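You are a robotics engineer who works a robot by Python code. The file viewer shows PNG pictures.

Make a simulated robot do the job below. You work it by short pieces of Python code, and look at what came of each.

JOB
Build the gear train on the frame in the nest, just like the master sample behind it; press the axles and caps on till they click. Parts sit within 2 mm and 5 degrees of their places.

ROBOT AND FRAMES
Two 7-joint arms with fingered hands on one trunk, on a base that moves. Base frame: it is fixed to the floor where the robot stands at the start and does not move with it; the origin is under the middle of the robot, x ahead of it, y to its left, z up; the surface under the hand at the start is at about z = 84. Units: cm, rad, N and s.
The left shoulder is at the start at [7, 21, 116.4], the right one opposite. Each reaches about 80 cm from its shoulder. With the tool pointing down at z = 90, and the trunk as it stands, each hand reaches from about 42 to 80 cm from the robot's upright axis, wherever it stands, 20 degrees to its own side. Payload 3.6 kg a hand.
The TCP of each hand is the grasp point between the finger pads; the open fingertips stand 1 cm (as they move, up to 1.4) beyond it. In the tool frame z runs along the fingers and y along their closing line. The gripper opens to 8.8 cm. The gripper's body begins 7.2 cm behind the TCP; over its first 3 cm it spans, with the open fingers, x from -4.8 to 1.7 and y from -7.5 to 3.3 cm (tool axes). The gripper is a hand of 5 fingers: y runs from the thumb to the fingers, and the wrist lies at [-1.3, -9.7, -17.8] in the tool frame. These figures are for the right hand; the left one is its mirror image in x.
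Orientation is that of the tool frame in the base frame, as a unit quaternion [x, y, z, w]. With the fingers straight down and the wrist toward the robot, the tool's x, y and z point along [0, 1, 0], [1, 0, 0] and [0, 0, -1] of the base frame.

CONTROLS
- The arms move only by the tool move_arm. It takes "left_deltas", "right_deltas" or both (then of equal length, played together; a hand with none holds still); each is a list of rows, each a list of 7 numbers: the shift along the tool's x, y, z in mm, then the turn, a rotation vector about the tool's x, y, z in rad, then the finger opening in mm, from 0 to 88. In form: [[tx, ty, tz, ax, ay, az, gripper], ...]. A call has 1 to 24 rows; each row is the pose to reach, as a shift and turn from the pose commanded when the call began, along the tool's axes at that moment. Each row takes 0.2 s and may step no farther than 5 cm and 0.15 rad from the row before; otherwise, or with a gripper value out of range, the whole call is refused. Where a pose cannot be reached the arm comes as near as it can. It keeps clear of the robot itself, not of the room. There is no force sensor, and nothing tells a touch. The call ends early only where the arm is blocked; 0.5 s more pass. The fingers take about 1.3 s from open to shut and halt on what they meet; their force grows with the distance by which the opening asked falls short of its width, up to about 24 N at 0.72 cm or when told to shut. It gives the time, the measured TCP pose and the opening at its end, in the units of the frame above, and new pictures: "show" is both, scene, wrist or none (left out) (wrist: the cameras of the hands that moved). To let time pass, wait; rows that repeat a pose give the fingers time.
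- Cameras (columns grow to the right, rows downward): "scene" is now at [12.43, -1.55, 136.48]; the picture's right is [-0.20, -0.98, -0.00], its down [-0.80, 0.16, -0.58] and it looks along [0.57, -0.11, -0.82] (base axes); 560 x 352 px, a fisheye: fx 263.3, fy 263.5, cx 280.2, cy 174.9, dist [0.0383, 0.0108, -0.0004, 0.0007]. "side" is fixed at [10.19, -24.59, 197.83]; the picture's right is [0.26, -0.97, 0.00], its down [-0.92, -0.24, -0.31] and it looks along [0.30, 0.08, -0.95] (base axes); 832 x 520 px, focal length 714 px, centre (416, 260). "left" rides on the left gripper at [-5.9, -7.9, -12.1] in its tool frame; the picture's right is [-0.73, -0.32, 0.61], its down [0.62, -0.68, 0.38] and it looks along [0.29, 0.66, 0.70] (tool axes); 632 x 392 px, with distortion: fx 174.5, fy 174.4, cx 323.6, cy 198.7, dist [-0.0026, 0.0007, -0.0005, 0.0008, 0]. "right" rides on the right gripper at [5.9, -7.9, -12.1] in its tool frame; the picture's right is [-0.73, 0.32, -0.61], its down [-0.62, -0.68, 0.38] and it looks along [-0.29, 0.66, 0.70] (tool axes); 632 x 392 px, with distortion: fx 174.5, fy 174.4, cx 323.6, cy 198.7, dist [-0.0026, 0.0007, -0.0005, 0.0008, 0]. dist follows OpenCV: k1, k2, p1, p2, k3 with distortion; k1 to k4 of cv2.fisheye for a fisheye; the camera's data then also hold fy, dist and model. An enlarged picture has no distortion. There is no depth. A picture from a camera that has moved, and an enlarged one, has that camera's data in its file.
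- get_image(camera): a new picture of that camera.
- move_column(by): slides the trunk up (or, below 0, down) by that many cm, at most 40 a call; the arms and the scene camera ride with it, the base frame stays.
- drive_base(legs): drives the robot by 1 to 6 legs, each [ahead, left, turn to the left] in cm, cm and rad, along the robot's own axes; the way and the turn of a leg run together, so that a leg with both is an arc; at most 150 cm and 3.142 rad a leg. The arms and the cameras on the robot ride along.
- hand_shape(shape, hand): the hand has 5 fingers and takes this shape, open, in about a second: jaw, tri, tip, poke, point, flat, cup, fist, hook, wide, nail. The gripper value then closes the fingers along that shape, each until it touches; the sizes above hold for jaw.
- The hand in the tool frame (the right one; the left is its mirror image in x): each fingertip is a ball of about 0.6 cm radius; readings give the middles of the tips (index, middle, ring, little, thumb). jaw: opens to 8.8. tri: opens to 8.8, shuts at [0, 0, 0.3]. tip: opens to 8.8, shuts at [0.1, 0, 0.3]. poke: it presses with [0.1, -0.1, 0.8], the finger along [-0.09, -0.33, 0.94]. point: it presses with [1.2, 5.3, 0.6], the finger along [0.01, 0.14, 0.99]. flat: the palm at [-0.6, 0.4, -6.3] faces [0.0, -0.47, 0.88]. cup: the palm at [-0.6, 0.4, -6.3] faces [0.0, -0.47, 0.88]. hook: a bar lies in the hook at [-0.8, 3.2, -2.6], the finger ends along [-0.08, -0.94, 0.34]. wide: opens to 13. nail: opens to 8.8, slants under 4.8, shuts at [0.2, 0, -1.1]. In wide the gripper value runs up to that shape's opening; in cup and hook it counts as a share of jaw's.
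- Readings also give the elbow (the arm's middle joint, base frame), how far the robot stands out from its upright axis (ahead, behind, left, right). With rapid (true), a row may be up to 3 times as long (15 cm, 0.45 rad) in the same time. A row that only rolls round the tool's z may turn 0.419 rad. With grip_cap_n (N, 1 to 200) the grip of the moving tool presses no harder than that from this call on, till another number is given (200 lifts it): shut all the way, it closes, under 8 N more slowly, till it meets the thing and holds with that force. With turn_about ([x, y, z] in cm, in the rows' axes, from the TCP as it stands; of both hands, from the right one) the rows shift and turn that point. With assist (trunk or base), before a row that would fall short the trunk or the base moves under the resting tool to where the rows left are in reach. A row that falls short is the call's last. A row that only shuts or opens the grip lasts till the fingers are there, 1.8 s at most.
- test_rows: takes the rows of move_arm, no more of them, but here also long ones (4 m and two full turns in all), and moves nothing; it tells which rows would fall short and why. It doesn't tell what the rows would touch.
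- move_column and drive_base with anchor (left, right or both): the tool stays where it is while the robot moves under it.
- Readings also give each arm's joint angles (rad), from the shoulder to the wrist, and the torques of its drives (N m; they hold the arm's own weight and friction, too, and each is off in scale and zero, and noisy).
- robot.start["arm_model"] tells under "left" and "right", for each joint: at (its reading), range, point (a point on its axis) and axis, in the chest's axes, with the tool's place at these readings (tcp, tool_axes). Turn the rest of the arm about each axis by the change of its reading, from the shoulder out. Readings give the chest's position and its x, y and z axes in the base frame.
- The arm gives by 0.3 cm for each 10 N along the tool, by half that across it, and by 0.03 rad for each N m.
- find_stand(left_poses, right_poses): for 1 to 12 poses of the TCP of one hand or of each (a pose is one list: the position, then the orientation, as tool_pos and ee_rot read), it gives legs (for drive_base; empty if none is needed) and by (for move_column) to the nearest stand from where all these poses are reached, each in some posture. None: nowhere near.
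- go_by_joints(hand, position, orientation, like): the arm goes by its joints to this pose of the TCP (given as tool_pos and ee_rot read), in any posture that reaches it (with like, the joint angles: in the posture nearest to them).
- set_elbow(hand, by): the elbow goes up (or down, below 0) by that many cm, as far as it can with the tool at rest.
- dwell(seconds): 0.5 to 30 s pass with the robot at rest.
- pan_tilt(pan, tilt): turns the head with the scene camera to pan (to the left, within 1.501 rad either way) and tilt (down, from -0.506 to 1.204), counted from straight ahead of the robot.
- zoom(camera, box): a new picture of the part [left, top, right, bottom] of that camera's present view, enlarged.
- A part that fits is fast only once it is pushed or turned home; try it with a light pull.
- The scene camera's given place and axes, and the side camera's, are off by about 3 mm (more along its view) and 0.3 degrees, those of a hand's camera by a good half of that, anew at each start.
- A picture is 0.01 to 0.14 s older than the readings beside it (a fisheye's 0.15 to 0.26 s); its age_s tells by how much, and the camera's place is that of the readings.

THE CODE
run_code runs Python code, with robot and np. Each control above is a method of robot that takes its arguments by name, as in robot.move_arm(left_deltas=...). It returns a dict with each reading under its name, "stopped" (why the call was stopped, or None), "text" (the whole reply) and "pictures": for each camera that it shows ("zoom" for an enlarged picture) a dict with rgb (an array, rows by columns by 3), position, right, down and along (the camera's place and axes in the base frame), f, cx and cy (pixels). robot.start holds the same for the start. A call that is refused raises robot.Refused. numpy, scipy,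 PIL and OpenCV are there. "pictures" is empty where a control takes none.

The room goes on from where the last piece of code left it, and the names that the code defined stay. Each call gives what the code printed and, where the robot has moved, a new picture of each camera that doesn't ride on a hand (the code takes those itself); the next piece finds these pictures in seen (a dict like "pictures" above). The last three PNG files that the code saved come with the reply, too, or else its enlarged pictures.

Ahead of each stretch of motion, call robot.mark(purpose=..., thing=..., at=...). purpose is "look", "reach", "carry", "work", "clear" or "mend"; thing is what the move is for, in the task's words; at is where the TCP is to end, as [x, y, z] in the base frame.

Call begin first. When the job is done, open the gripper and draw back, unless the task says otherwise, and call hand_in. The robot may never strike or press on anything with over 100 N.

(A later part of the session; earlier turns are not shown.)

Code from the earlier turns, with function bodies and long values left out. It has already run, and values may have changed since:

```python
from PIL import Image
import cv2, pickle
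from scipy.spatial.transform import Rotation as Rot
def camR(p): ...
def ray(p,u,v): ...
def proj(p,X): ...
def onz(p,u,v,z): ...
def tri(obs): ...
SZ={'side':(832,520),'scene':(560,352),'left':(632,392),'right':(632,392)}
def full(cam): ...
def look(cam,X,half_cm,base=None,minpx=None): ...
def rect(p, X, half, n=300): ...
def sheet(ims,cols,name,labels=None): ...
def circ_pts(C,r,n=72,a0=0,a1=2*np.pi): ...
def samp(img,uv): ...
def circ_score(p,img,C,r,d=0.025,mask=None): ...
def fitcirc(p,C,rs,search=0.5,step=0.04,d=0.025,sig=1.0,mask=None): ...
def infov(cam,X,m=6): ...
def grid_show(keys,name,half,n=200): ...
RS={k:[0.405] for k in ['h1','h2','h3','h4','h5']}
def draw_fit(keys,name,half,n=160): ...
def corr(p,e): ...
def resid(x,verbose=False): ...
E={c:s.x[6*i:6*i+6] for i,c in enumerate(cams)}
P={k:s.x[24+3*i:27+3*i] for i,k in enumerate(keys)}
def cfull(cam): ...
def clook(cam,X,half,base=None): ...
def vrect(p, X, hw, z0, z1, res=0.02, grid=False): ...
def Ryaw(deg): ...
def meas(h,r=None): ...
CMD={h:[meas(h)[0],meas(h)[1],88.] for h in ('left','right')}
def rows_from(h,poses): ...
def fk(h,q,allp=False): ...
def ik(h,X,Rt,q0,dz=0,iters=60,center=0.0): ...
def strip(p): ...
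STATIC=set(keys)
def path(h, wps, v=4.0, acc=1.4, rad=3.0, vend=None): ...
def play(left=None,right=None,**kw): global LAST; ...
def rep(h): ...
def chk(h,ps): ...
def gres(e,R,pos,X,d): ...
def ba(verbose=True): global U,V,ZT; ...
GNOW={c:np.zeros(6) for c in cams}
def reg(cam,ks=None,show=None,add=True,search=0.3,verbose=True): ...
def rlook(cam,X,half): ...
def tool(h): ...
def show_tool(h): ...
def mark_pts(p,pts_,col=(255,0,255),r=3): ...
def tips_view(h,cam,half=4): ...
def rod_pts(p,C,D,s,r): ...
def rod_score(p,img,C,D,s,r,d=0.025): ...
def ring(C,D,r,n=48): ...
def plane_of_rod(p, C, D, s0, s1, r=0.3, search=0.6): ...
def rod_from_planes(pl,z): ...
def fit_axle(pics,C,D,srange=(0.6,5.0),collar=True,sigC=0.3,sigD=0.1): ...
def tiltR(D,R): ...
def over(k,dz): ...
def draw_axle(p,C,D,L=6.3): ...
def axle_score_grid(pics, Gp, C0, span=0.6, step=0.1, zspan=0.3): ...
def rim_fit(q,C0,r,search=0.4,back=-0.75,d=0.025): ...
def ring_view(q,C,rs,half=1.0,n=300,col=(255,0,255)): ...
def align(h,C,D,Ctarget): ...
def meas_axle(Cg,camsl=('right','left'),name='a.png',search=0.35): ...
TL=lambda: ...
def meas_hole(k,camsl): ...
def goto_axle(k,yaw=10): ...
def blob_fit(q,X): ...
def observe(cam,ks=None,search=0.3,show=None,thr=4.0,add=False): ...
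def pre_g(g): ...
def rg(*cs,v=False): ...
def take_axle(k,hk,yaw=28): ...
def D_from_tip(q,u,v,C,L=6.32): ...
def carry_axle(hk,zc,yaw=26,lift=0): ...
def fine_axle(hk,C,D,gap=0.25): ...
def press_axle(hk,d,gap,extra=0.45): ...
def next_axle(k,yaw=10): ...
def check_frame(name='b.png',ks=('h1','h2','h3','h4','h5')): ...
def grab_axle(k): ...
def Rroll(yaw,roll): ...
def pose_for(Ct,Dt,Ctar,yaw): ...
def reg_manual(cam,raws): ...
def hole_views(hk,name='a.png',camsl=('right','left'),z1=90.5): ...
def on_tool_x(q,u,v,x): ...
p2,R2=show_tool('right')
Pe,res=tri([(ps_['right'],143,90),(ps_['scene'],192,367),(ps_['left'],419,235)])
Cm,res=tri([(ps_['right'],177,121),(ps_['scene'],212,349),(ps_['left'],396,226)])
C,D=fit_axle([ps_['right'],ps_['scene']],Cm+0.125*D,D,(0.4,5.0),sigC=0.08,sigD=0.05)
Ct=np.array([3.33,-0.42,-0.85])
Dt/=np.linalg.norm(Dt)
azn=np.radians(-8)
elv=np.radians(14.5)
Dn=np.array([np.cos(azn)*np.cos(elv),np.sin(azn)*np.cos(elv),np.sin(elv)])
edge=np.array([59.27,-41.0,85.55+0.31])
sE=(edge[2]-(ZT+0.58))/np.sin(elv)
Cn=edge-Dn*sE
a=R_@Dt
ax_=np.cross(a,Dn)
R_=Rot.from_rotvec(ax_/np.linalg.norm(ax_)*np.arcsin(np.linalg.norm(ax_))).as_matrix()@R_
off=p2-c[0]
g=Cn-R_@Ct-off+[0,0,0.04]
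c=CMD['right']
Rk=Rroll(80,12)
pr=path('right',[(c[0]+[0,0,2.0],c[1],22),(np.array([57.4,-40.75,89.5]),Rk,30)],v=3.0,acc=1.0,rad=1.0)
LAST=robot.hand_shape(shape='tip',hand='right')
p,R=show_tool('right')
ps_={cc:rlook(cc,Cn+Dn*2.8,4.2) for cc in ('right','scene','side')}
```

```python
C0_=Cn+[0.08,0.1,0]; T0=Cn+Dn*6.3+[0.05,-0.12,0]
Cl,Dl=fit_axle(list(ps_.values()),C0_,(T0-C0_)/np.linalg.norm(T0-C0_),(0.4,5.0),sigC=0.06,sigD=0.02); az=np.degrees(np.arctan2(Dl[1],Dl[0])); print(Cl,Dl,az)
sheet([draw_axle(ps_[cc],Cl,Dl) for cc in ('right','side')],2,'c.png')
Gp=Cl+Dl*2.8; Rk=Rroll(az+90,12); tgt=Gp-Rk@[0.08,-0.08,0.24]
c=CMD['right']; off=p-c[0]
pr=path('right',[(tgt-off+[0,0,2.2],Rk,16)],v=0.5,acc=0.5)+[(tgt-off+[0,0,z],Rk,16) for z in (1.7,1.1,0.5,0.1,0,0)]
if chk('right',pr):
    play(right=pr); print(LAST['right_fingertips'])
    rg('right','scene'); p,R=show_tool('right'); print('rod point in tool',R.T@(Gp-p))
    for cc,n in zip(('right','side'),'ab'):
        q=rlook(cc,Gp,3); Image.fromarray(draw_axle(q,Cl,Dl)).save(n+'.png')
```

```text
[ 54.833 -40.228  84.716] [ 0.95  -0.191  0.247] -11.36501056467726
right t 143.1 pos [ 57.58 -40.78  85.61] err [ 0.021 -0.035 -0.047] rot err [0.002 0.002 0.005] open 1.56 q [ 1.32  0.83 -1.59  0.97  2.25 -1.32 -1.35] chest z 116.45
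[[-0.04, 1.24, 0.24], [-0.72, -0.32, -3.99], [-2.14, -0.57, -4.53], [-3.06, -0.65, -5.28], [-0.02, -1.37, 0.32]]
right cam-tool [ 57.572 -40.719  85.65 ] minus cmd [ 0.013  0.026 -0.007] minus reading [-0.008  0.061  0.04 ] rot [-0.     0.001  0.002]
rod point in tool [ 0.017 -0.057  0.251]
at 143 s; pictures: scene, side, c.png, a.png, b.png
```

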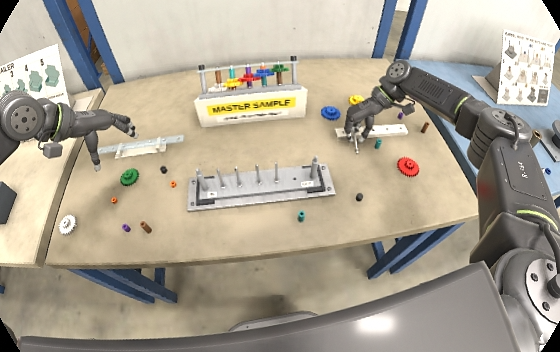

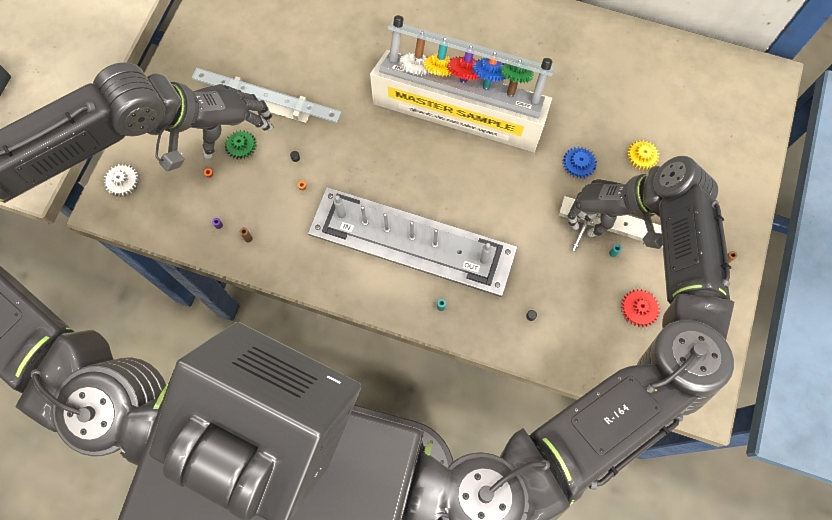

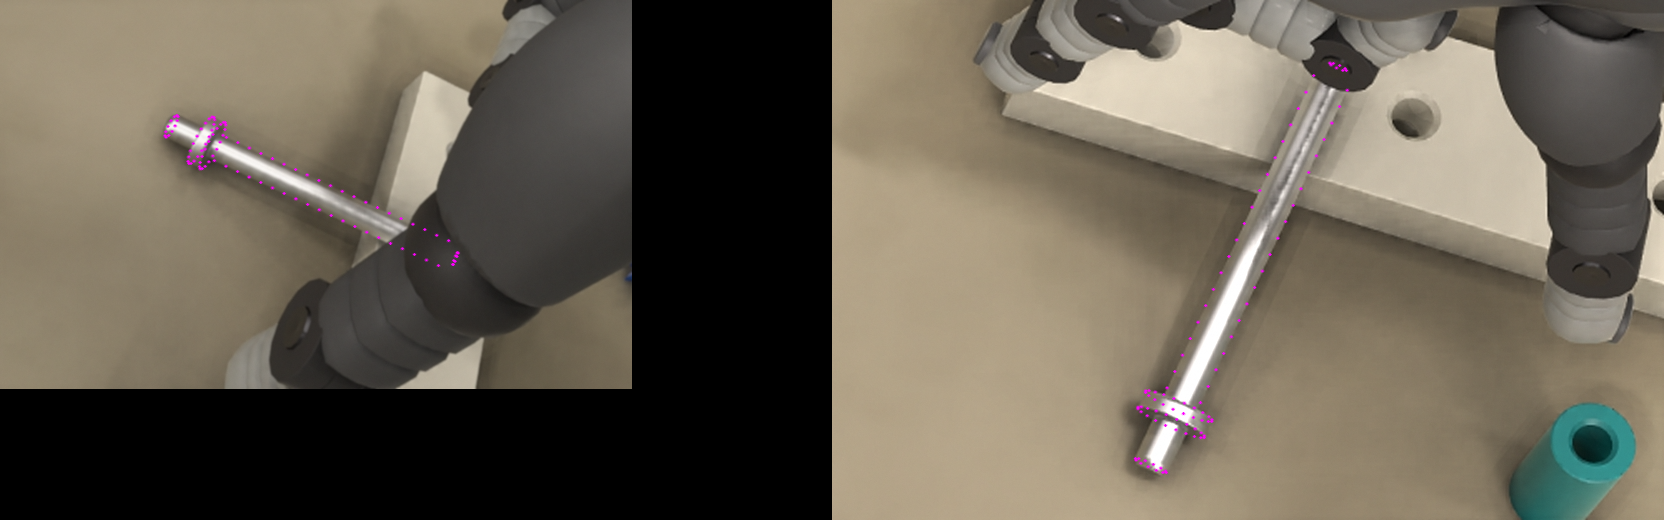

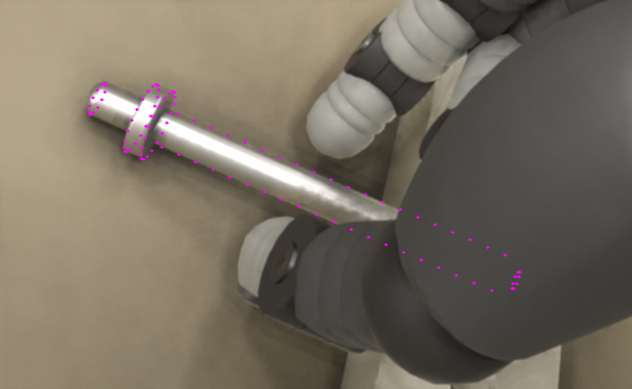

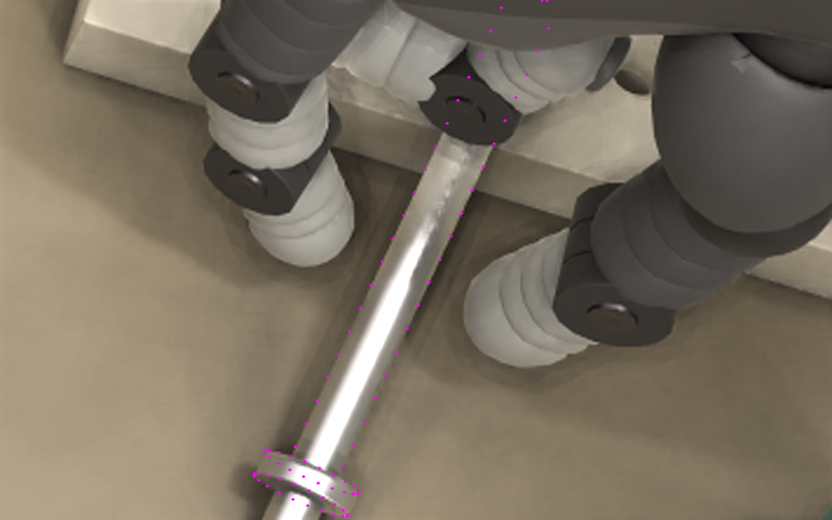

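```python
c=CMD['right']; g=c[0]-[0,0,0.07]
play(right=[(g,Rk,16)])
p=p-[0,0,0.07]
play(right=[(g,Rk,0)],grip_cap_n=5); print(LAST['right_fingertips'])
play(right=[(g+[0,0,z],Rk,0) for z in (0.2,0.7,1.2,1.5,1.5)]); print(LAST['right_fingertips'])
rg('right','scene'); p2,R2=show_tool('right')
Ct=R.T@(Cl-p); Dt=R.T@Dl; print(Ct,Dt)
ps_={cc:rlook(cc,p2,4.0) for cc in ('right','scene','side')}
for cc,n in zip(ps_,'abc'): Image.fromarray(draw_axle(ps_[cc],p2+R2@Ct,R2@Dt)).save(n+'.png')
```

```text
right t 143.7 pos [ 57.65 -40.77  85.53] err [ 0.091 -0.025 -0.057] rot err [0.002 0.002 0.005] open 1.57 q [ 1.32  0.83 -1.59  0.96  2.25 -1.32 -1.35] chest z 116.45
right t 144.9 pos [ 57.66 -40.77  85.52] err [ 0.101 -0.025 -0.067] rot err [0.002 0.002 0.003] open 0.36 q [ 1.32  0.83 -1.59  0.96  2.24 -1.32 -1.35] chest z 116.45
[[0.1, 0.78, 0.34], [-0.69, -0.38, -4.22], [-2.08, -0.52, -4.91], [-2.97, -0.7, -5.45], [0.01, -0.57, 0.24]]
right t 146.2 pos [ 57.45 -40.8   87.15] err [-0.109 -0.055  0.063] rot err [ 0.002 -0.     0.003] open 0.28 q [ 1.34  0.85 -1.58  1.    2.24 -1.34 -1.32] chest z 116.45
[[0.1, 0.78, 0.34], [-0.78, -0.23, -4.74], [-2.15, -0.54, -5.28], [-3.16, -0.56, -5.77], [0.01, -0.57, 0.24]]
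right cam-tool [ 57.571 -40.742  87.113] minus cmd [0.012 0.004 0.026] minus reading [ 0.121  0.058 -0.037] rot [ 0.    -0.     0.002]
[ 2.54  -0.051  1.426] [-0.896 -0.002 -0.444]
at 146 s; pictures: scene, side, a.png, b.png, c.png
```

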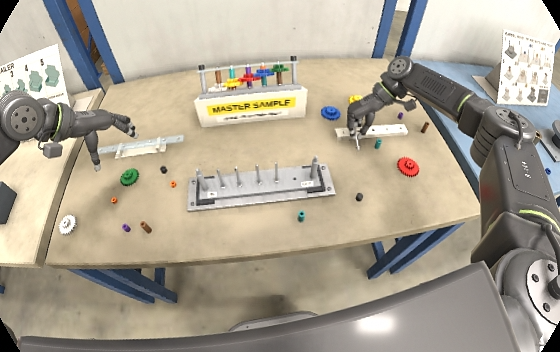

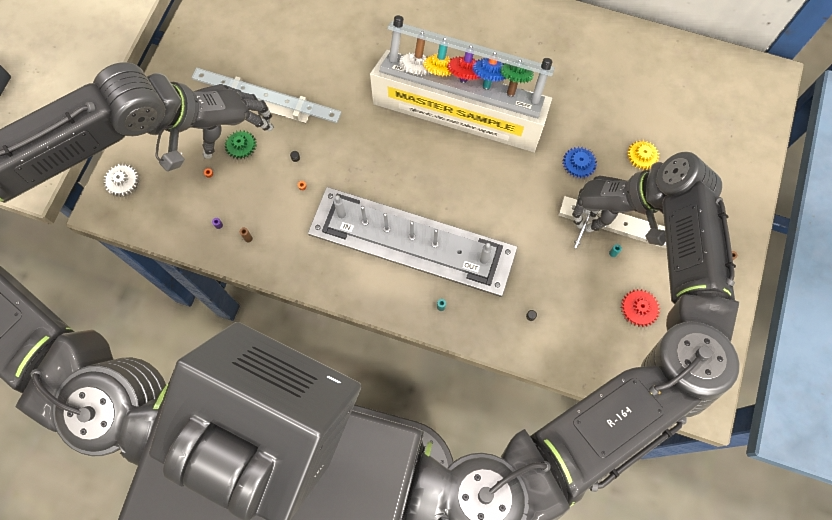

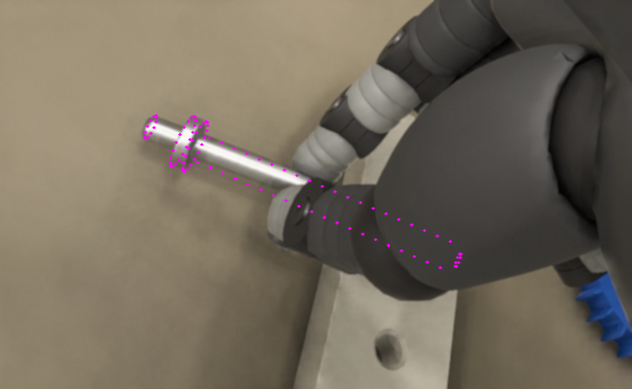

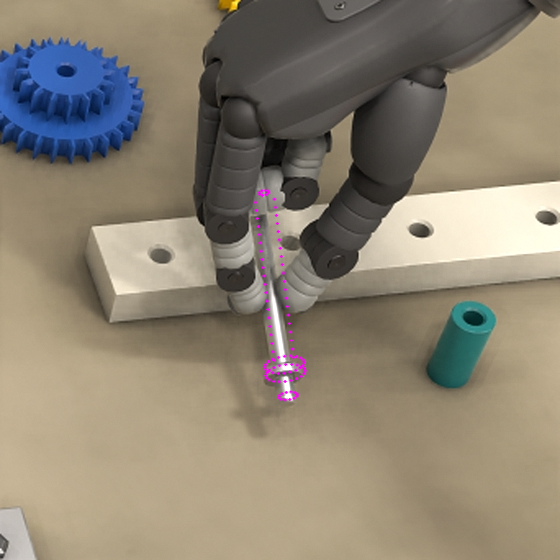

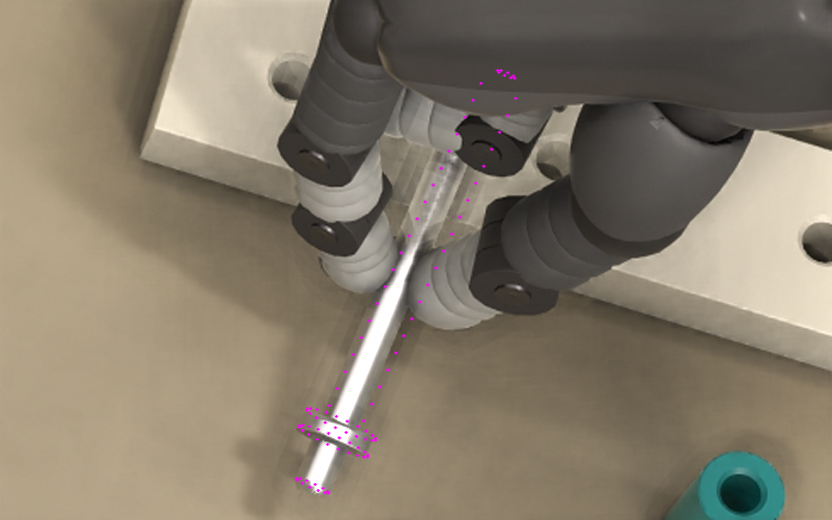

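```python
Ct=np.array([2.54,-0.05,1.43]); Dt=np.array([-0.896,0.045,-0.444]); Dt/=np.linalg.norm(Dt)
c=CMD['right']
for yaw in (86,90,94,98):
    pp,RR=pose_for(Ct,Dt,P['h5']+[0,0,2.0],yaw)
    pr=path('right',[(np.array([56,-38.5,98.5]),c[1],0),(pp+[0,0,8.5],RR,0),(pp,RR,0)],v=3.3,acc=1.0)
    if chk('right',pr): break
print(yaw,len(pr))
if chk('right',pr):
    robot.mark(purpose='carry',thing='axle',at=pp.tolist())
    play(right=pr+pr[-1:]); print(LAST['right_fingertips'],LAST['right_elbow'])
    rg('left'); GNOW['right']=np.zeros(6); p,R=show_tool('right')
    hole_views('h5',z1=91)
    C=p+R@Ct; D=R@Dt
    ps_={cc:rlook(cc,C+D*2.5,4.5) for cc in ('left','side')}
    for cc,n in zip(ps_,'bc'): Image.fromarray(draw_axle(ps_[cc],C,D)).save(n+'.png')
```

```text
TEST right hand would fall short: row 18 (row 18: joint 4 at its end (1 is at the shoulder); short by 0.6 cm and 0.052 rad; another posture of the arm reaches the last pose; with assist the robot looks for a place from which the rows are in reach)
90 22
right t 151.1 pos [ 47.74 -21.84  91.26] err [-0.087 -0.007  0.023] rot err [-0.     0.001 -0.   ] open 0.32 q [ 0.9   1.16 -1.53  2.39 -0.29 -0.57  0.15] chest z 116.3
[[0.05, 0.7, 0.27], [-0.78, -0.23, -4.74], [-2.15, -0.54, -5.28], [-3.16, -0.56, -5.77], [0.04, -0.7, 0.29]] [21.86, -58.31, 106.91]
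right cam-tool [ 47.605 -21.865  91.311] minus cmd [-0.222 -0.032  0.074] minus reading [-0.135 -0.025  0.051] rot [-0.002 -0.    -0.   ]
at 151 s; pictures: scene, side, a.png, b.png, c.png
```

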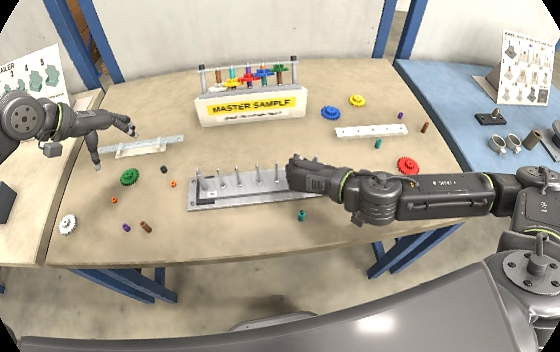

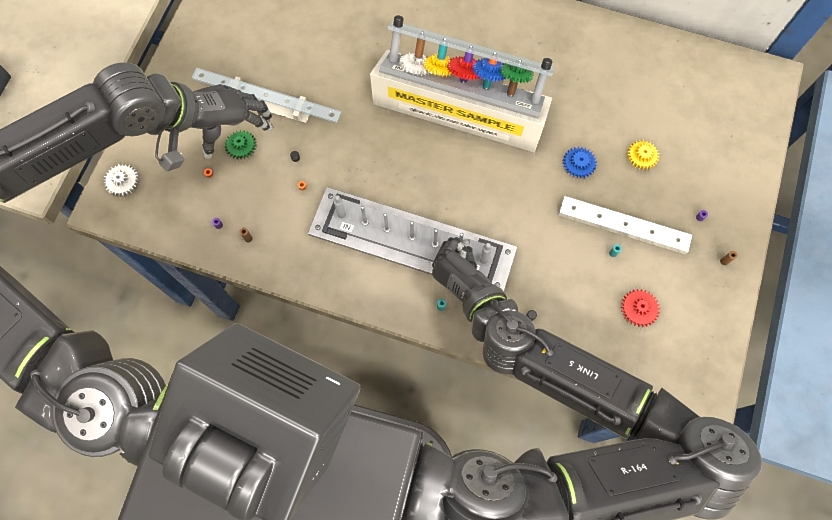

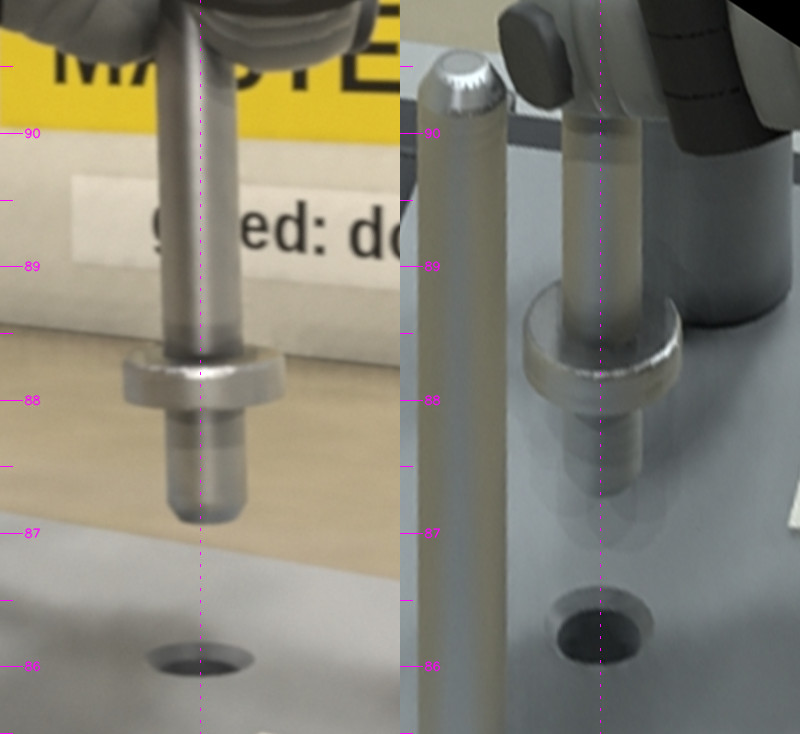

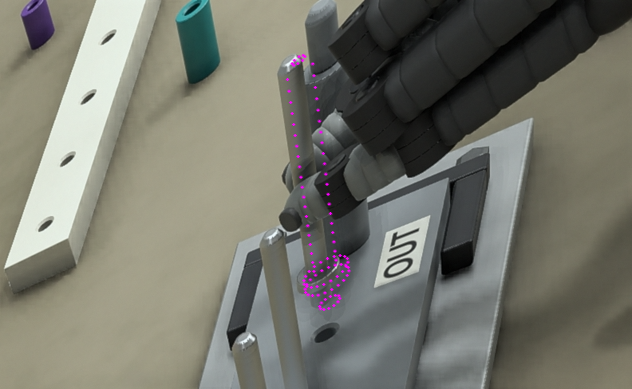

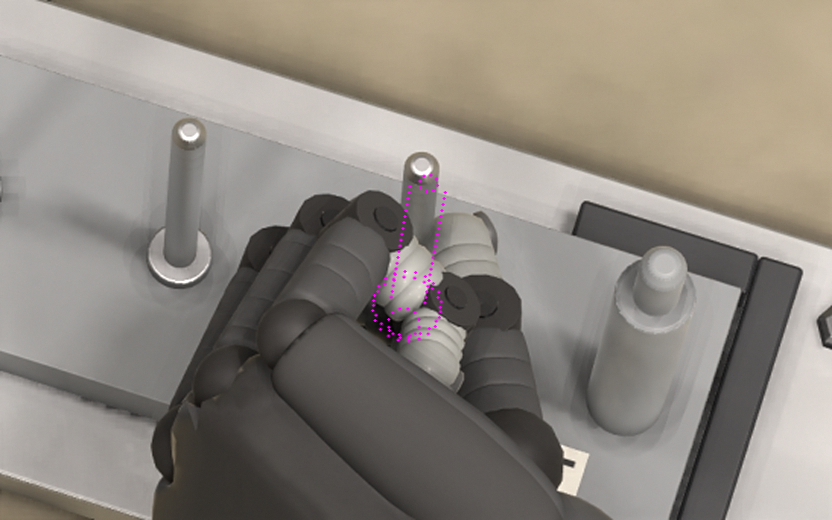

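```python
# the right camera is unregistered here, so work with differences only
Pe=p+R@(Ct-1.15*Dt); D=np.array([0.0,0.028,1]); D/=np.linalg.norm(D)
pc,Rc=align('right',Pe,D,Pe+[0.005,0.05,-0.7])
robot.mark(purpose='work',thing='axle',at=(pc+[0,0,-1.65]).tolist())
tq0=np.array(LAST['right_joint torques'])
pr=path('right',[(pc,Rc,0)],v=0.6,acc=0.6)+[(pc+[0,0,z],Rc,0) for z in (-0.2,-0.5,-0.85,-1.25,-1.65,-1.65)]
play(right=pr); print(LAST['right_fingertips'],np.array(LAST['right_joint torques'])-tq0)
rg('left'); hole_views('h5')
```

```text
right t 153.1 pos [ 47.72 -21.89  89.22] err [-0.112  0.007  0.337] rot err [ 0.002 -0.008  0.001] open 0.32 q [ 0.78  1.14 -1.48  2.32 -0.44 -0.52  0.25] chest z 116.32
[[0.05, 0.7, 0.27], [-0.78, -0.23, -4.74], [-2.15, -0.54, -5.28], [-3.16, -0.56, -5.77], [-0.2, -0.74, 0.21]] [-1.6  -0.09 -1.37 -1.04  0.47 -0.21  0.1 ]
at 153 s; pictures: scene, side, a.png
```

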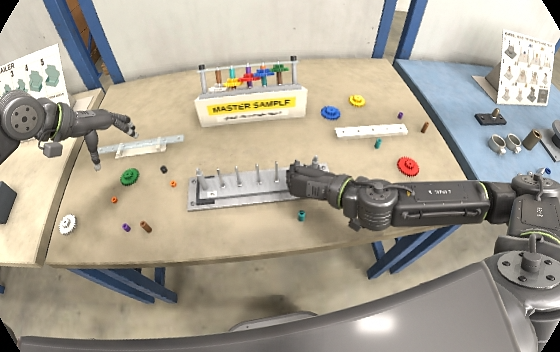

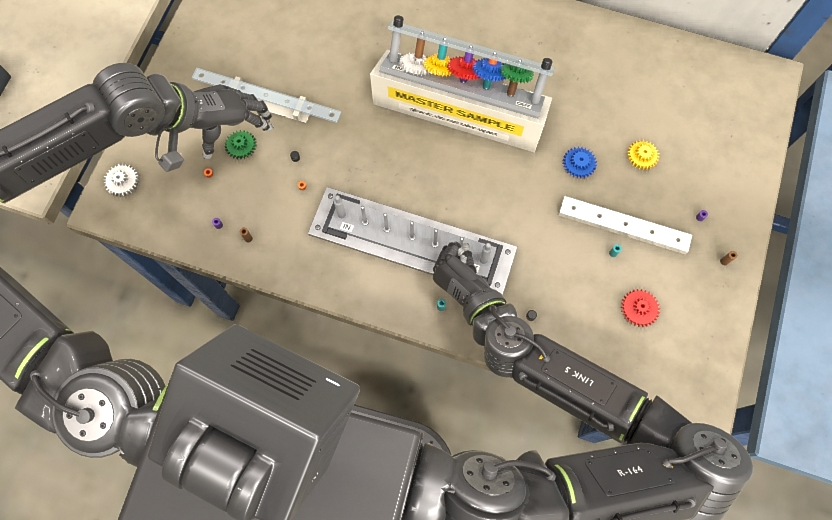

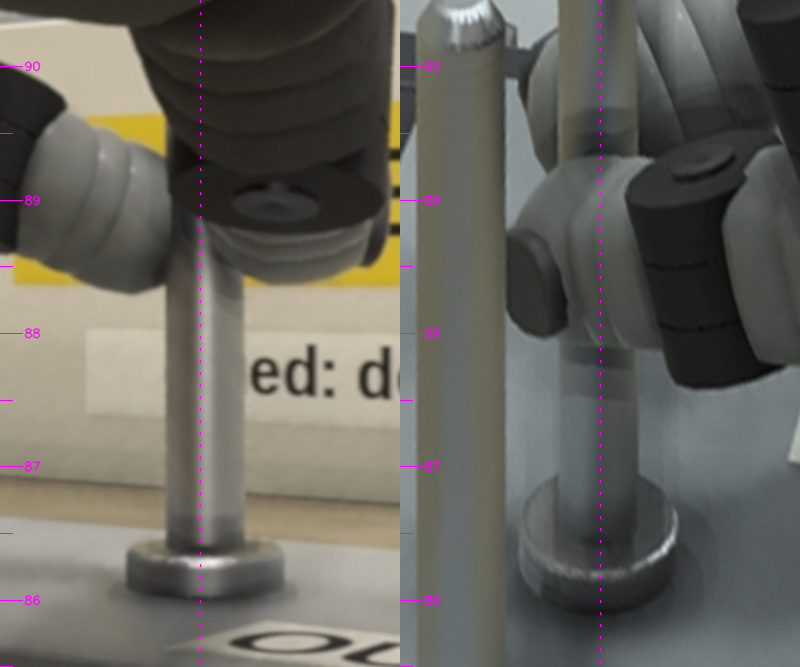

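```python
STATIC.discard('h5'); c=CMD['right']
robot.mark(purpose='clear',thing='axle',at=(c[0]+[-1,0,9]).tolist())
play(right=[(c[0],c[1],17)])
c=CMD['right']; Rg=Ryaw(15)
SO=np.array([-0.03,0.08,0.27])     # part axis / ball height in the tool frame, three-finger grip
tgt=P['teB']-[0,0,0.55]-Rg@SO
pr=path('right',[(c[0]+[-0.8,0,3.0],c[1],17),(c[0]+[0,0,9.8],c[1],30),(tgt+[-1,2,11],Rg,70),(tgt+[0,0,5],Rg,88)],v=4.2,acc=1.2,rad=3.0)
print(len(pr))
if chk('right',pr):
    robot.mark(purpose='reach',thing='teal spacer',at=tgt.tolist())
    play(right=pr)
    LAST=robot.hand_shape(shape='tri',hand='right'); CMD['right'][2]=88.
    rg('right',v=True); p,R=show_tool('right')
    check_frame()
```

```text
right t 154.8 pos [ 47.81 -21.86  88.85] err [-0.022  0.037 -0.033] rot err [-0.    -0.002  0.   ] open 1.77 q [ 0.78  1.13 -1.48  2.32 -0.44 -0.52  0.25] chest z 116.37
20
right t 159.4 pos [ 55.15 -46.74  91.34] err [ 0.085 -0.13  -0.167] rot err [0.002 0.003 0.006] open 8.82 q [ 1.18  1.36 -1.35  1.82  1.29 -0.81  0.28] chest z 116.49
right reg ['blue', 'brB', 'puB', 'red', 'teB'] G world [-0.049  0.017 -0.   ] [ 0.098  0.007 -0.059] max 0.016
right cam-tool [ 55.096 -46.732  91.459] minus cmd [ 0.031 -0.122 -0.049] minus reading [-0.064 -0.012  0.119] rot [0.001 0.003 0.004]
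at 160 s; pictures: scene, side, b.png
```

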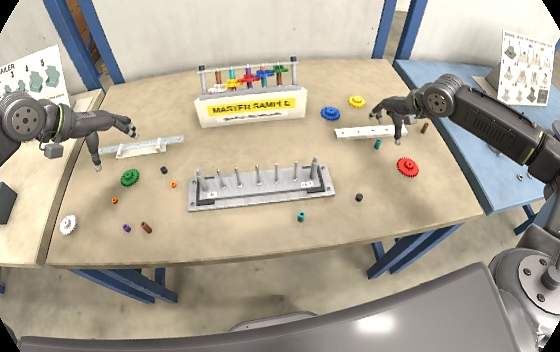

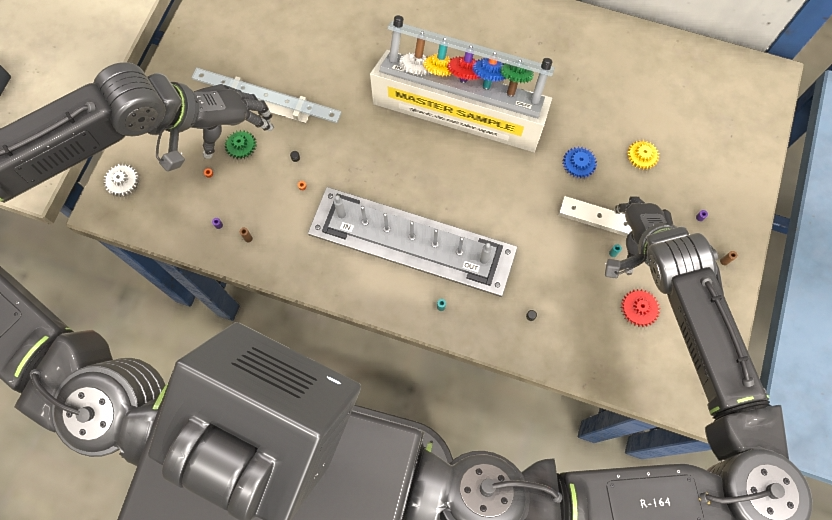

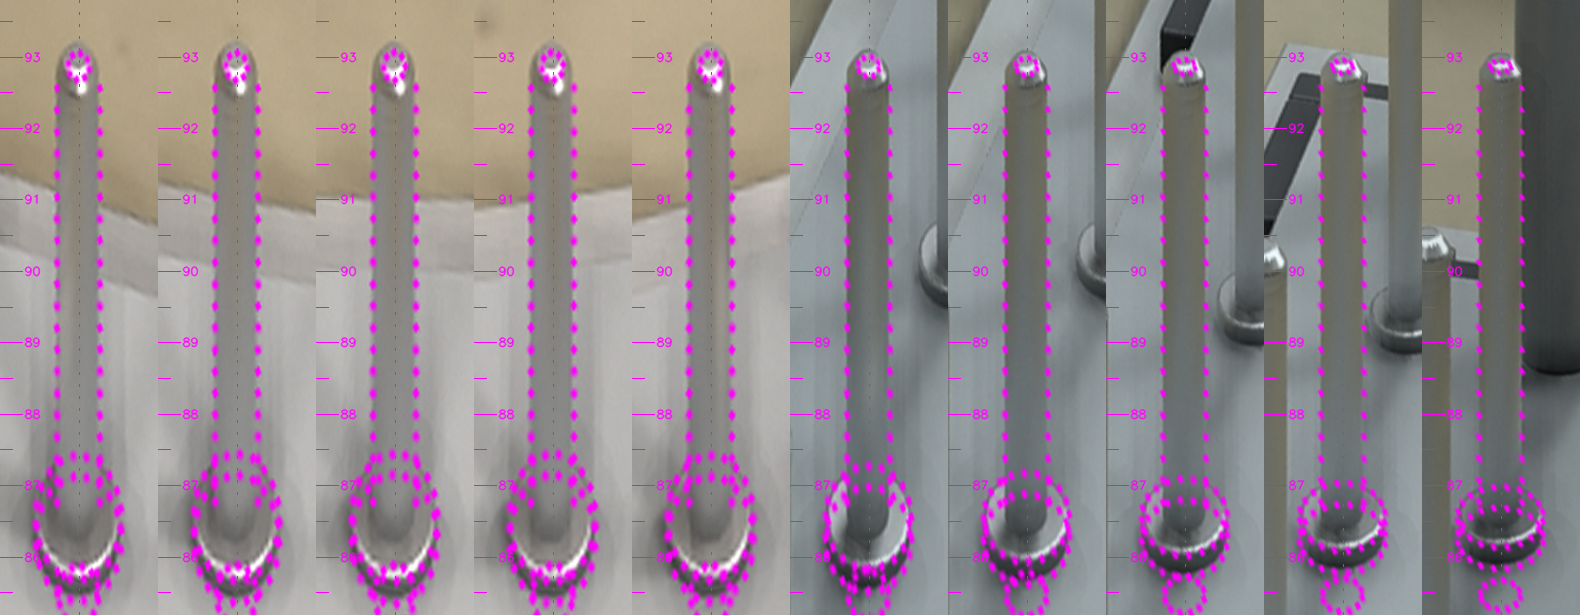

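```python
ZTIP=P['h1'][2]+0.24+6.36
def draw_cyl(q,Cb,D,r,H,rin=0.42):
    im=q['rgb'].copy(); pts_=[ring(Cb,D,r,20),ring(Cb+D*H,D,r,20)]+([ring(Cb+D*H,D,rin,10)] if rin else [])
    A,n=rod_pts(q,Cb,D,np.linspace(0,H,max(3,int(H*4))),r); pts_+=[A+r*n,A-r*n]
    for X in np.concatenate(pts_):
        u,v=proj(q,X)-0.5
        if abs(u)<2000 and abs(v)<2000: cv2.circle(im,(int(u*16),int(v*16)),14,(255,0,255),-1,cv2.LINE_AA,4)
    return im
c=CMD['right']; off=p-c[0]
pr=path('right',[(tgt-off+[0,0,2.6],Rg,30)],v=0.7,acc=0.6)+[(tgt-off+[0,0,z],Rg,24) for z in (1.8,1.0,0.35,0,0)]
play(right=pr); print(LAST['right_fingertips'])
rg('right','scene'); p,R=show_tool('right'); print('part in tool',R.T@(P['teB']-[0,0,0.55]-p))
for cc,n in zip(('right','scene'),'ab'): Image.fromarray(tips_view('right',cc,3)).save(n+'.png')
```

```text
right t 162.7 pos [ 54.99 -46.39  86.64] err [-0.044  0.098  0.084] rot err [0.001 0.004 0.005] open 2.3 q [ 1.19  1.32 -1.5   1.78  1.22 -0.67  0.33] chest z 116.39
[[0.71, 1.81, 0.37], [-0.74, 1.72, 0.33], [-2.13, -0.59, -4.57], [-3.11, -0.69, -5.18], [-0.05, -1.94, 0.25]]
right cam-tool [ 55.002 -46.529  86.527] minus cmd [-0.032 -0.041 -0.03 ] minus reading [ 0.012 -0.139 -0.113] rot [0.003 0.004 0.004]
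part in tool [-0.126  0.12   0.289]
at 163 s; pictures: scene, side, a.png, b.png
```

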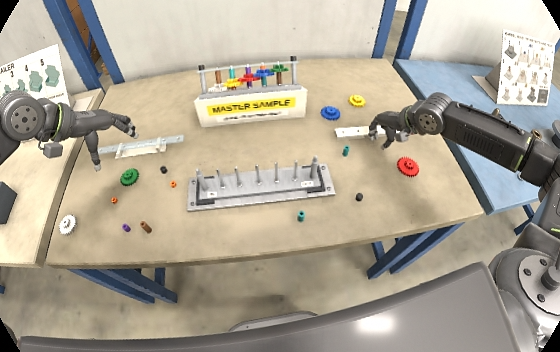

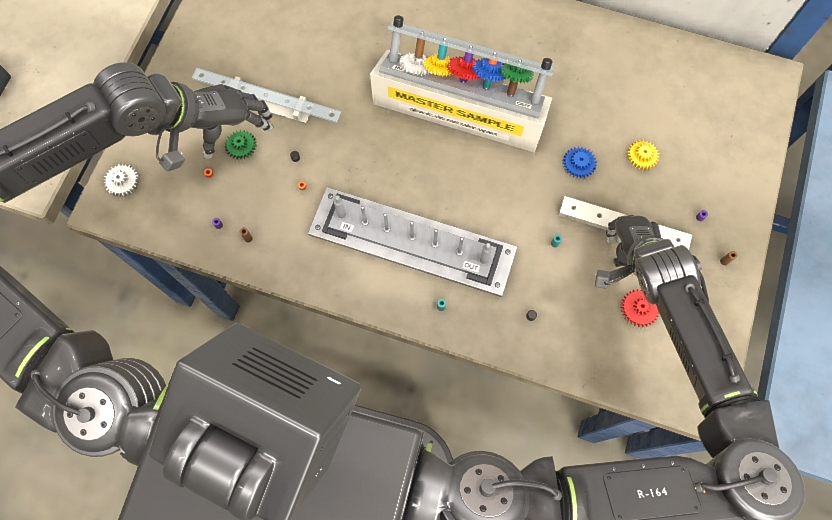

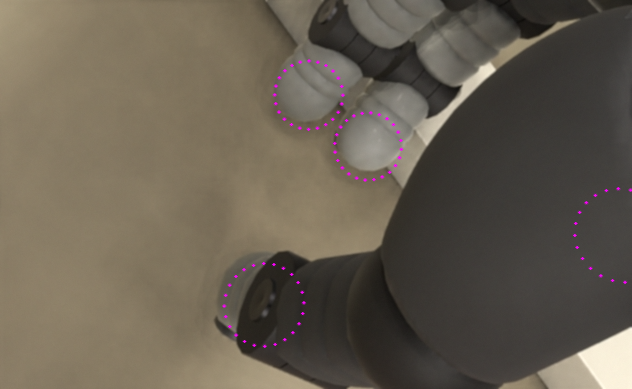

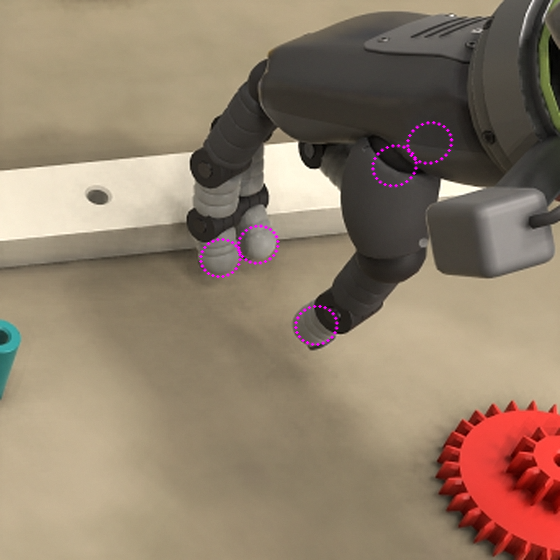

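```python
STATIC.discard('teB'); rg('scene','left')
sd=corr(full('side'),E['side'])
def locate(k,X0,camsl=('side','scene','right','left'),search=0.6,name=None):
    obs=[];ims=[]
    for cc in camsl:
        b=corr(full(cc),E[cc]+GNOW[cc]); u,v=proj(b,X0); W,H=SZ[cc]
        if (camR(b)@(X0-b['position']))[2]<1 or not(8<u<W-8 and 8<v<H-8): continue
        q=rlook(cc,X0,2.5); Cc,sc=fitcirc(q,X0,RS[k],search=search,step=0.04,d=0.03); print('  ',cc,Cc,round(sc,1))
        ims.append(ring_view(q,Cc,RS[k],max(RS[k])*2,220))
        if sc>5: obs.append((q,*proj(q,Cc)))
    if name: sheet(ims,4,name)
    return tri(obs) if len(obs)>1 else None
X=onz(sd,557,238,ZT+2.7); print(X)
r_=locate('teB',X,name='a.png'); print(r_)
o,g=observe('side',TL()); print({k:(v[0][:2].round(2).tolist(),round(v[1],1)) for k,v in o.items()})
Image.fromarray(rlook('scene',X-[0,0,1],6)['rgb']).save('b.png')
```

```text
[ 54.336 -36.686  86.794]
   side [ 54.3   -36.843  86.794] 8.1
   scene [ 54.296 -36.836  86.794] 6.4
   right [ 54.333 -36.832  86.794] 6.8
   left [ 54.314 -36.912  86.794] 6.3
(array([ 54.297, -36.841,  86.819]), array([0.006, 0.019, 0.017, 0.01 ]))
{'b1': ([-0.01, 0.0], 7.0), 'b2': ([0.0, -0.01], 7.0), 'b3': ([-0.0, 0.0], 7.0), 'b4': ([-0.01, -0.0], 7.0), 'blue': ([-0.0, 0.01], np.float64(6.0)), 'brA': ([0.01, 0.01], np.float64(6.7)), 'brB': ([0.0, -0.0], np.float64(6.7)), 'capA': ([0.01, 0.01], np.float64(5.7)), 'capB': ([-0.02, 0.01], np.float64(8.1)), 'green': ([0.01, -0.0], np.float64(5.7)), 'orA': ([0.0, 0.0], np.float64(7.8)), 'orB': ([0.0, -0.01], np.float64(7.8)), 'puA': ([0.0, 0.01], np.float64(7.2)), 'puB': ([0.0, -0.0], np.float64(6.9)), 'red': ([-0.0, 0.0], np.float64(7.1)), 'teA': ([0.0, -0.0], np.float64(8.3)), 'white': ([0.0, 0.0], np.float64(7.7)), 'yellow': ([0.0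, -0.0], np.float64(6.6))}
at 163 s; pictures: a.png, b.png
```

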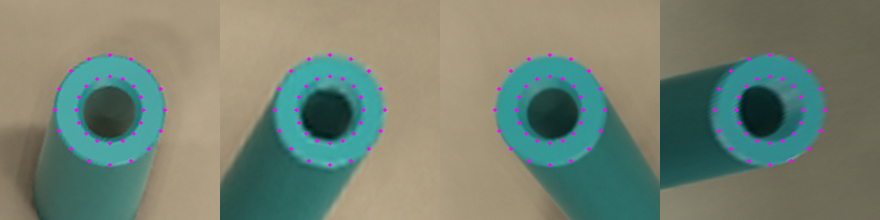

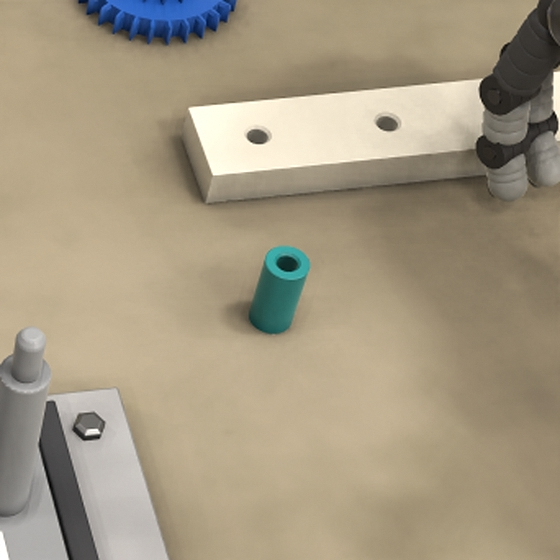

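```python
P['teB']=np.array([54.3,-36.84,ZT+2.7]); STATIC.add('teB')
OFF={'right':np.array([-0.02,-0.04,0.0]),'left':np.zeros(3)}
def part_err(h,k,dz,so):
    # where the part's axis is in the tool frame, seen by the hand's own camera
    p,R=tool(h); q=rlook(h,P[k],2.5); Cc,sc=fitcirc(q,P[k],RS[k],search=0.3,step=0.03,d=0.03)
    print(h,k,'own-camera fit',(Cc-P[k]).round(2),round(sc,1),'part in tool',R.T@(P[k]-[0,0,dz]-p))
    return R.T@(P[k]-[0,0,dz]-p)-so
c=CMD['right']; Rg=Ryaw(22); tgt=P['teB']-[0,0,0.55]-Rg@SO-OFF['right']
pr=path('right',[(c[0]+[0,0,4],c[1],24),(tgt+[0,0,4],Rg,24),(tgt,Rg,24)],v=3.0,acc=1.0,rad=2.0); print(len(pr))
robot.mark(purpose='mend',thing='teal spacer',at=tgt.tolist())
play(right=pr+pr[-1:]); print(LAST['right_fingertips'])
rg('right','scene',v=True); p,R=show_tool('right'); e=part_err('right','teB',0.55,SO)
for cc,n in zip(('right','scene'),'ab'): Image.fromarray(tips_view('right',cc,3)).save(n+'.png')
```

```text
9
right t 164.9 pos [ 54.33 -36.87  86.54] err [ 0.095 -0.068  0.026] rot err [-0.002  0.001 -0.001] open 2.3 q [ 1.15  1.2  -1.46  1.93  1.01 -0.78  0.53] chest z 116.39
[[0.71, 1.81, 0.37], [-0.74, 1.72, 0.33], [-2.08, -0.48, -4.75], [-3.11, -0.69, -5.18], [-0.05, -1.94, 0.25]]
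right reg ['b3', 'b4', 'teB'] G world [-0.07   0.097  0.021] [0.029 0.02  0.002] max 0.015
scene reg ['b1', 'b2', 'b3', 'b4', 'blue', 'brA', 'capA', 'capB', 'green', 'orA', 'orB', 'puA', 'red', 'teA', 'teB', 'white', 'yellow'] G world [ 0.005 -0.06  -0.013] [ 0.056  0.019 -0.006] max 0.013
right cam-tool [ 54.205 -36.918  86.539] minus cmd [-0.03  -0.116  0.025] minus reading [-0.125 -0.048 -0.001] rot [-0.004  0.003 -0.   ]
right teB own-camera fit [-0. -0.  0.] 5.5 part in tool [0.037 0.119 0.294]
at 165 s; pictures: scene, side, a.png, b.png
```

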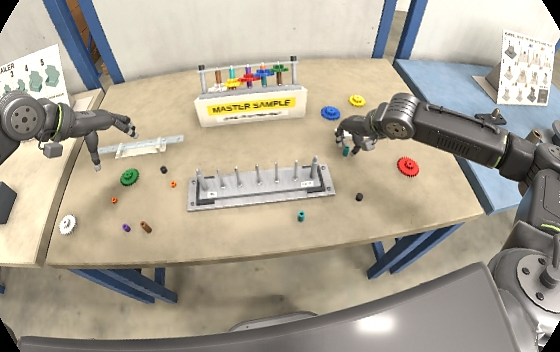

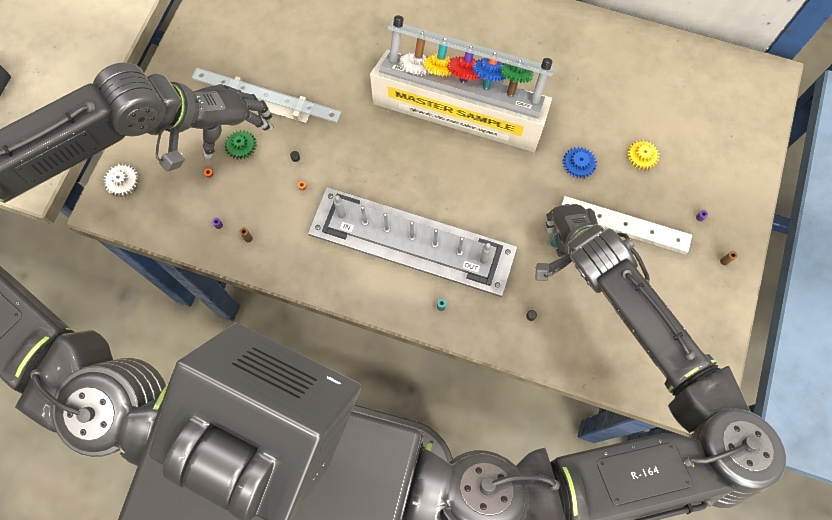

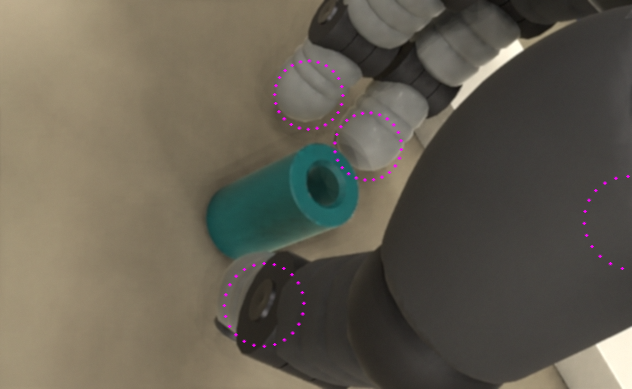

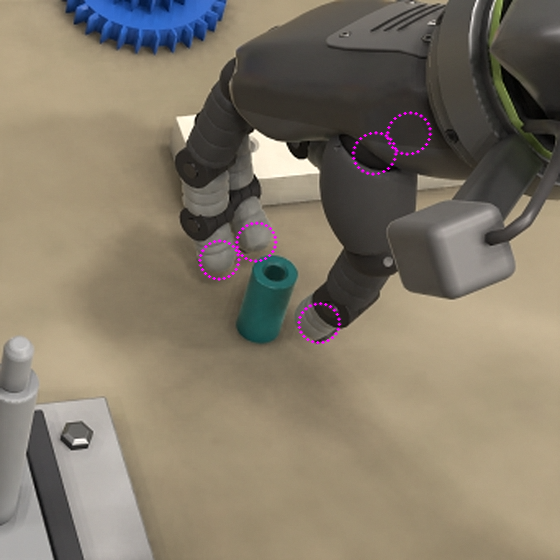

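```python
import inspect
rg('side','scene','left','right')
ims=[tips_view('right',c,4) for c in ('right','scene','left')]
sheet(ims,3,'a.png')
Image.fromarray(full('side')['rgb']).save('b.png')
print(LAST['right_fingertips'])
```

```text
[[0.71, 1.81, 0.37], [-0.74, 1.72, 0.33], [-2.08, -0.48, -4.75], [-3.11, -0.69, -5.18], [-0.05, -1.94, 0.25]]
at 165 s; pictures: a.png, b.png
```

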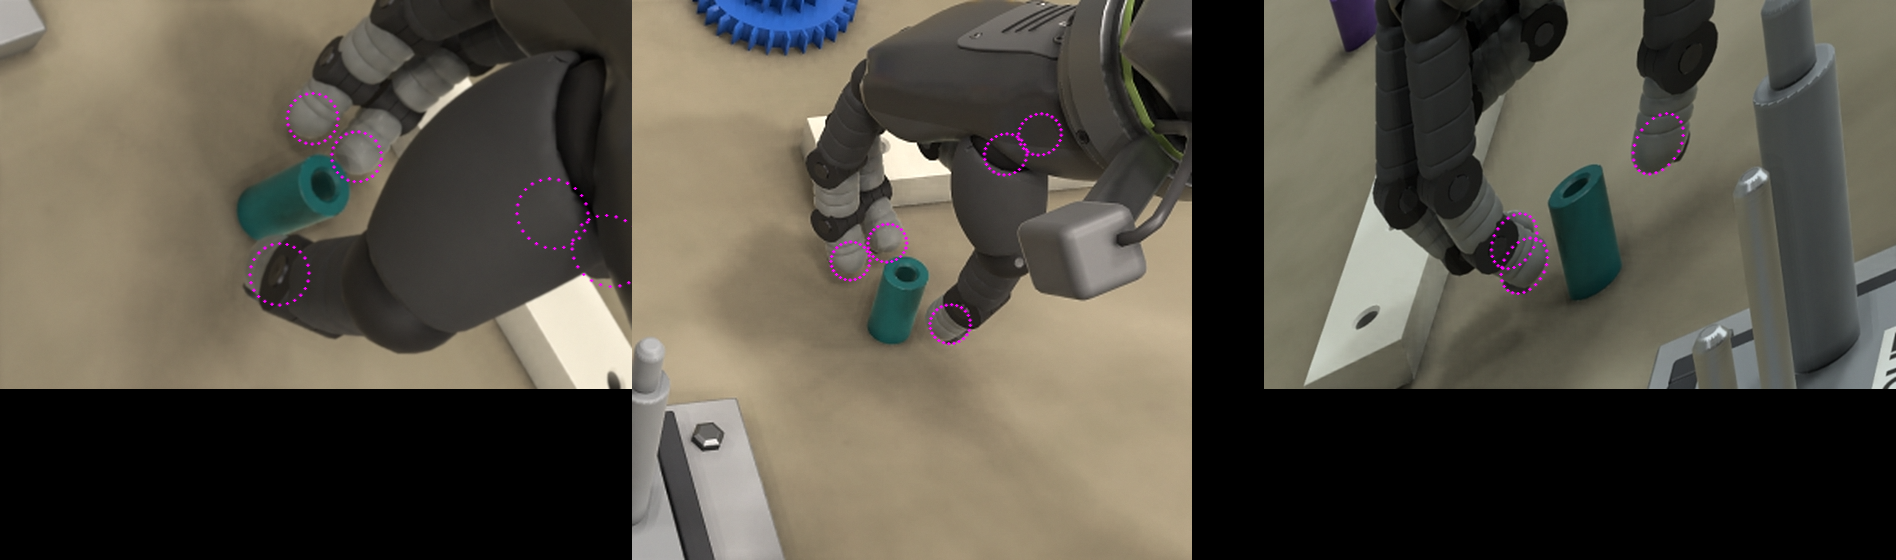

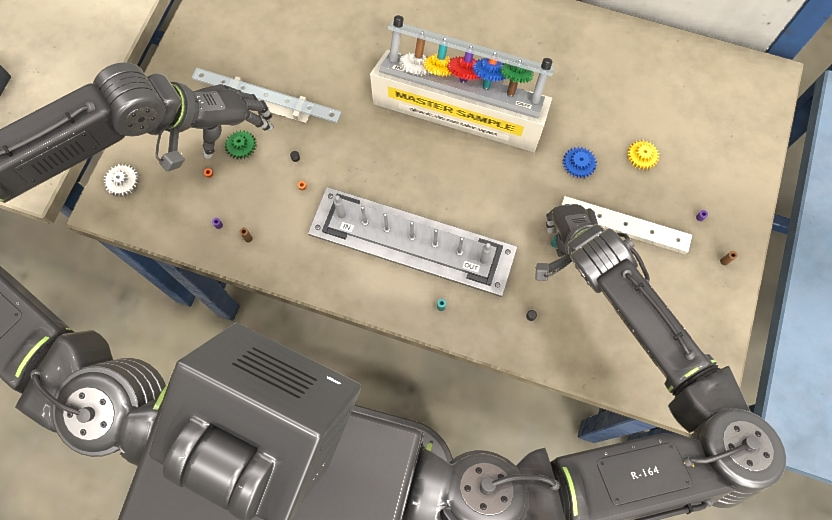

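```python
robot.mark(purpose='reach',thing='teal spacer for axle 4',at=CMD['right'][0].tolist())
p,R,_=CMD['right']
play(right=[(p,R,0)],grip_cap_n=6)
STATIC.discard('teB')
print(LAST['right_fingertips'])
rg('scene','left','right')
show_tool('right')
ims=[tips_view('right',c,3) for c in ('right','scene','left')]
sheet(ims,3,'a.png')
```

```text
right t 166.6 pos [ 54.34 -36.87  86.55] err [ 0.105 -0.068  0.036] rot err [-0.002  0.001 -0.001] open 0.62 q [ 1.15  1.2  -1.46  1.93  1.01 -0.78  0.53] chest z 116.39
[[0.8, 0.66, 0.35], [-0.7, 0.98, 0.37], [-2.08, -0.56, -5.03], [-2.97, -0.65, -5.59], [0.0, -0.93, 0.2]]
right cam-tool [ 54.219 -36.905  86.525] minus cmd [-0.015 -0.103  0.011] minus reading [-0.121 -0.035 -0.025] rot [-0.004  0.003 -0.001]
at 167 s; pictures: scene, side, a.png
```

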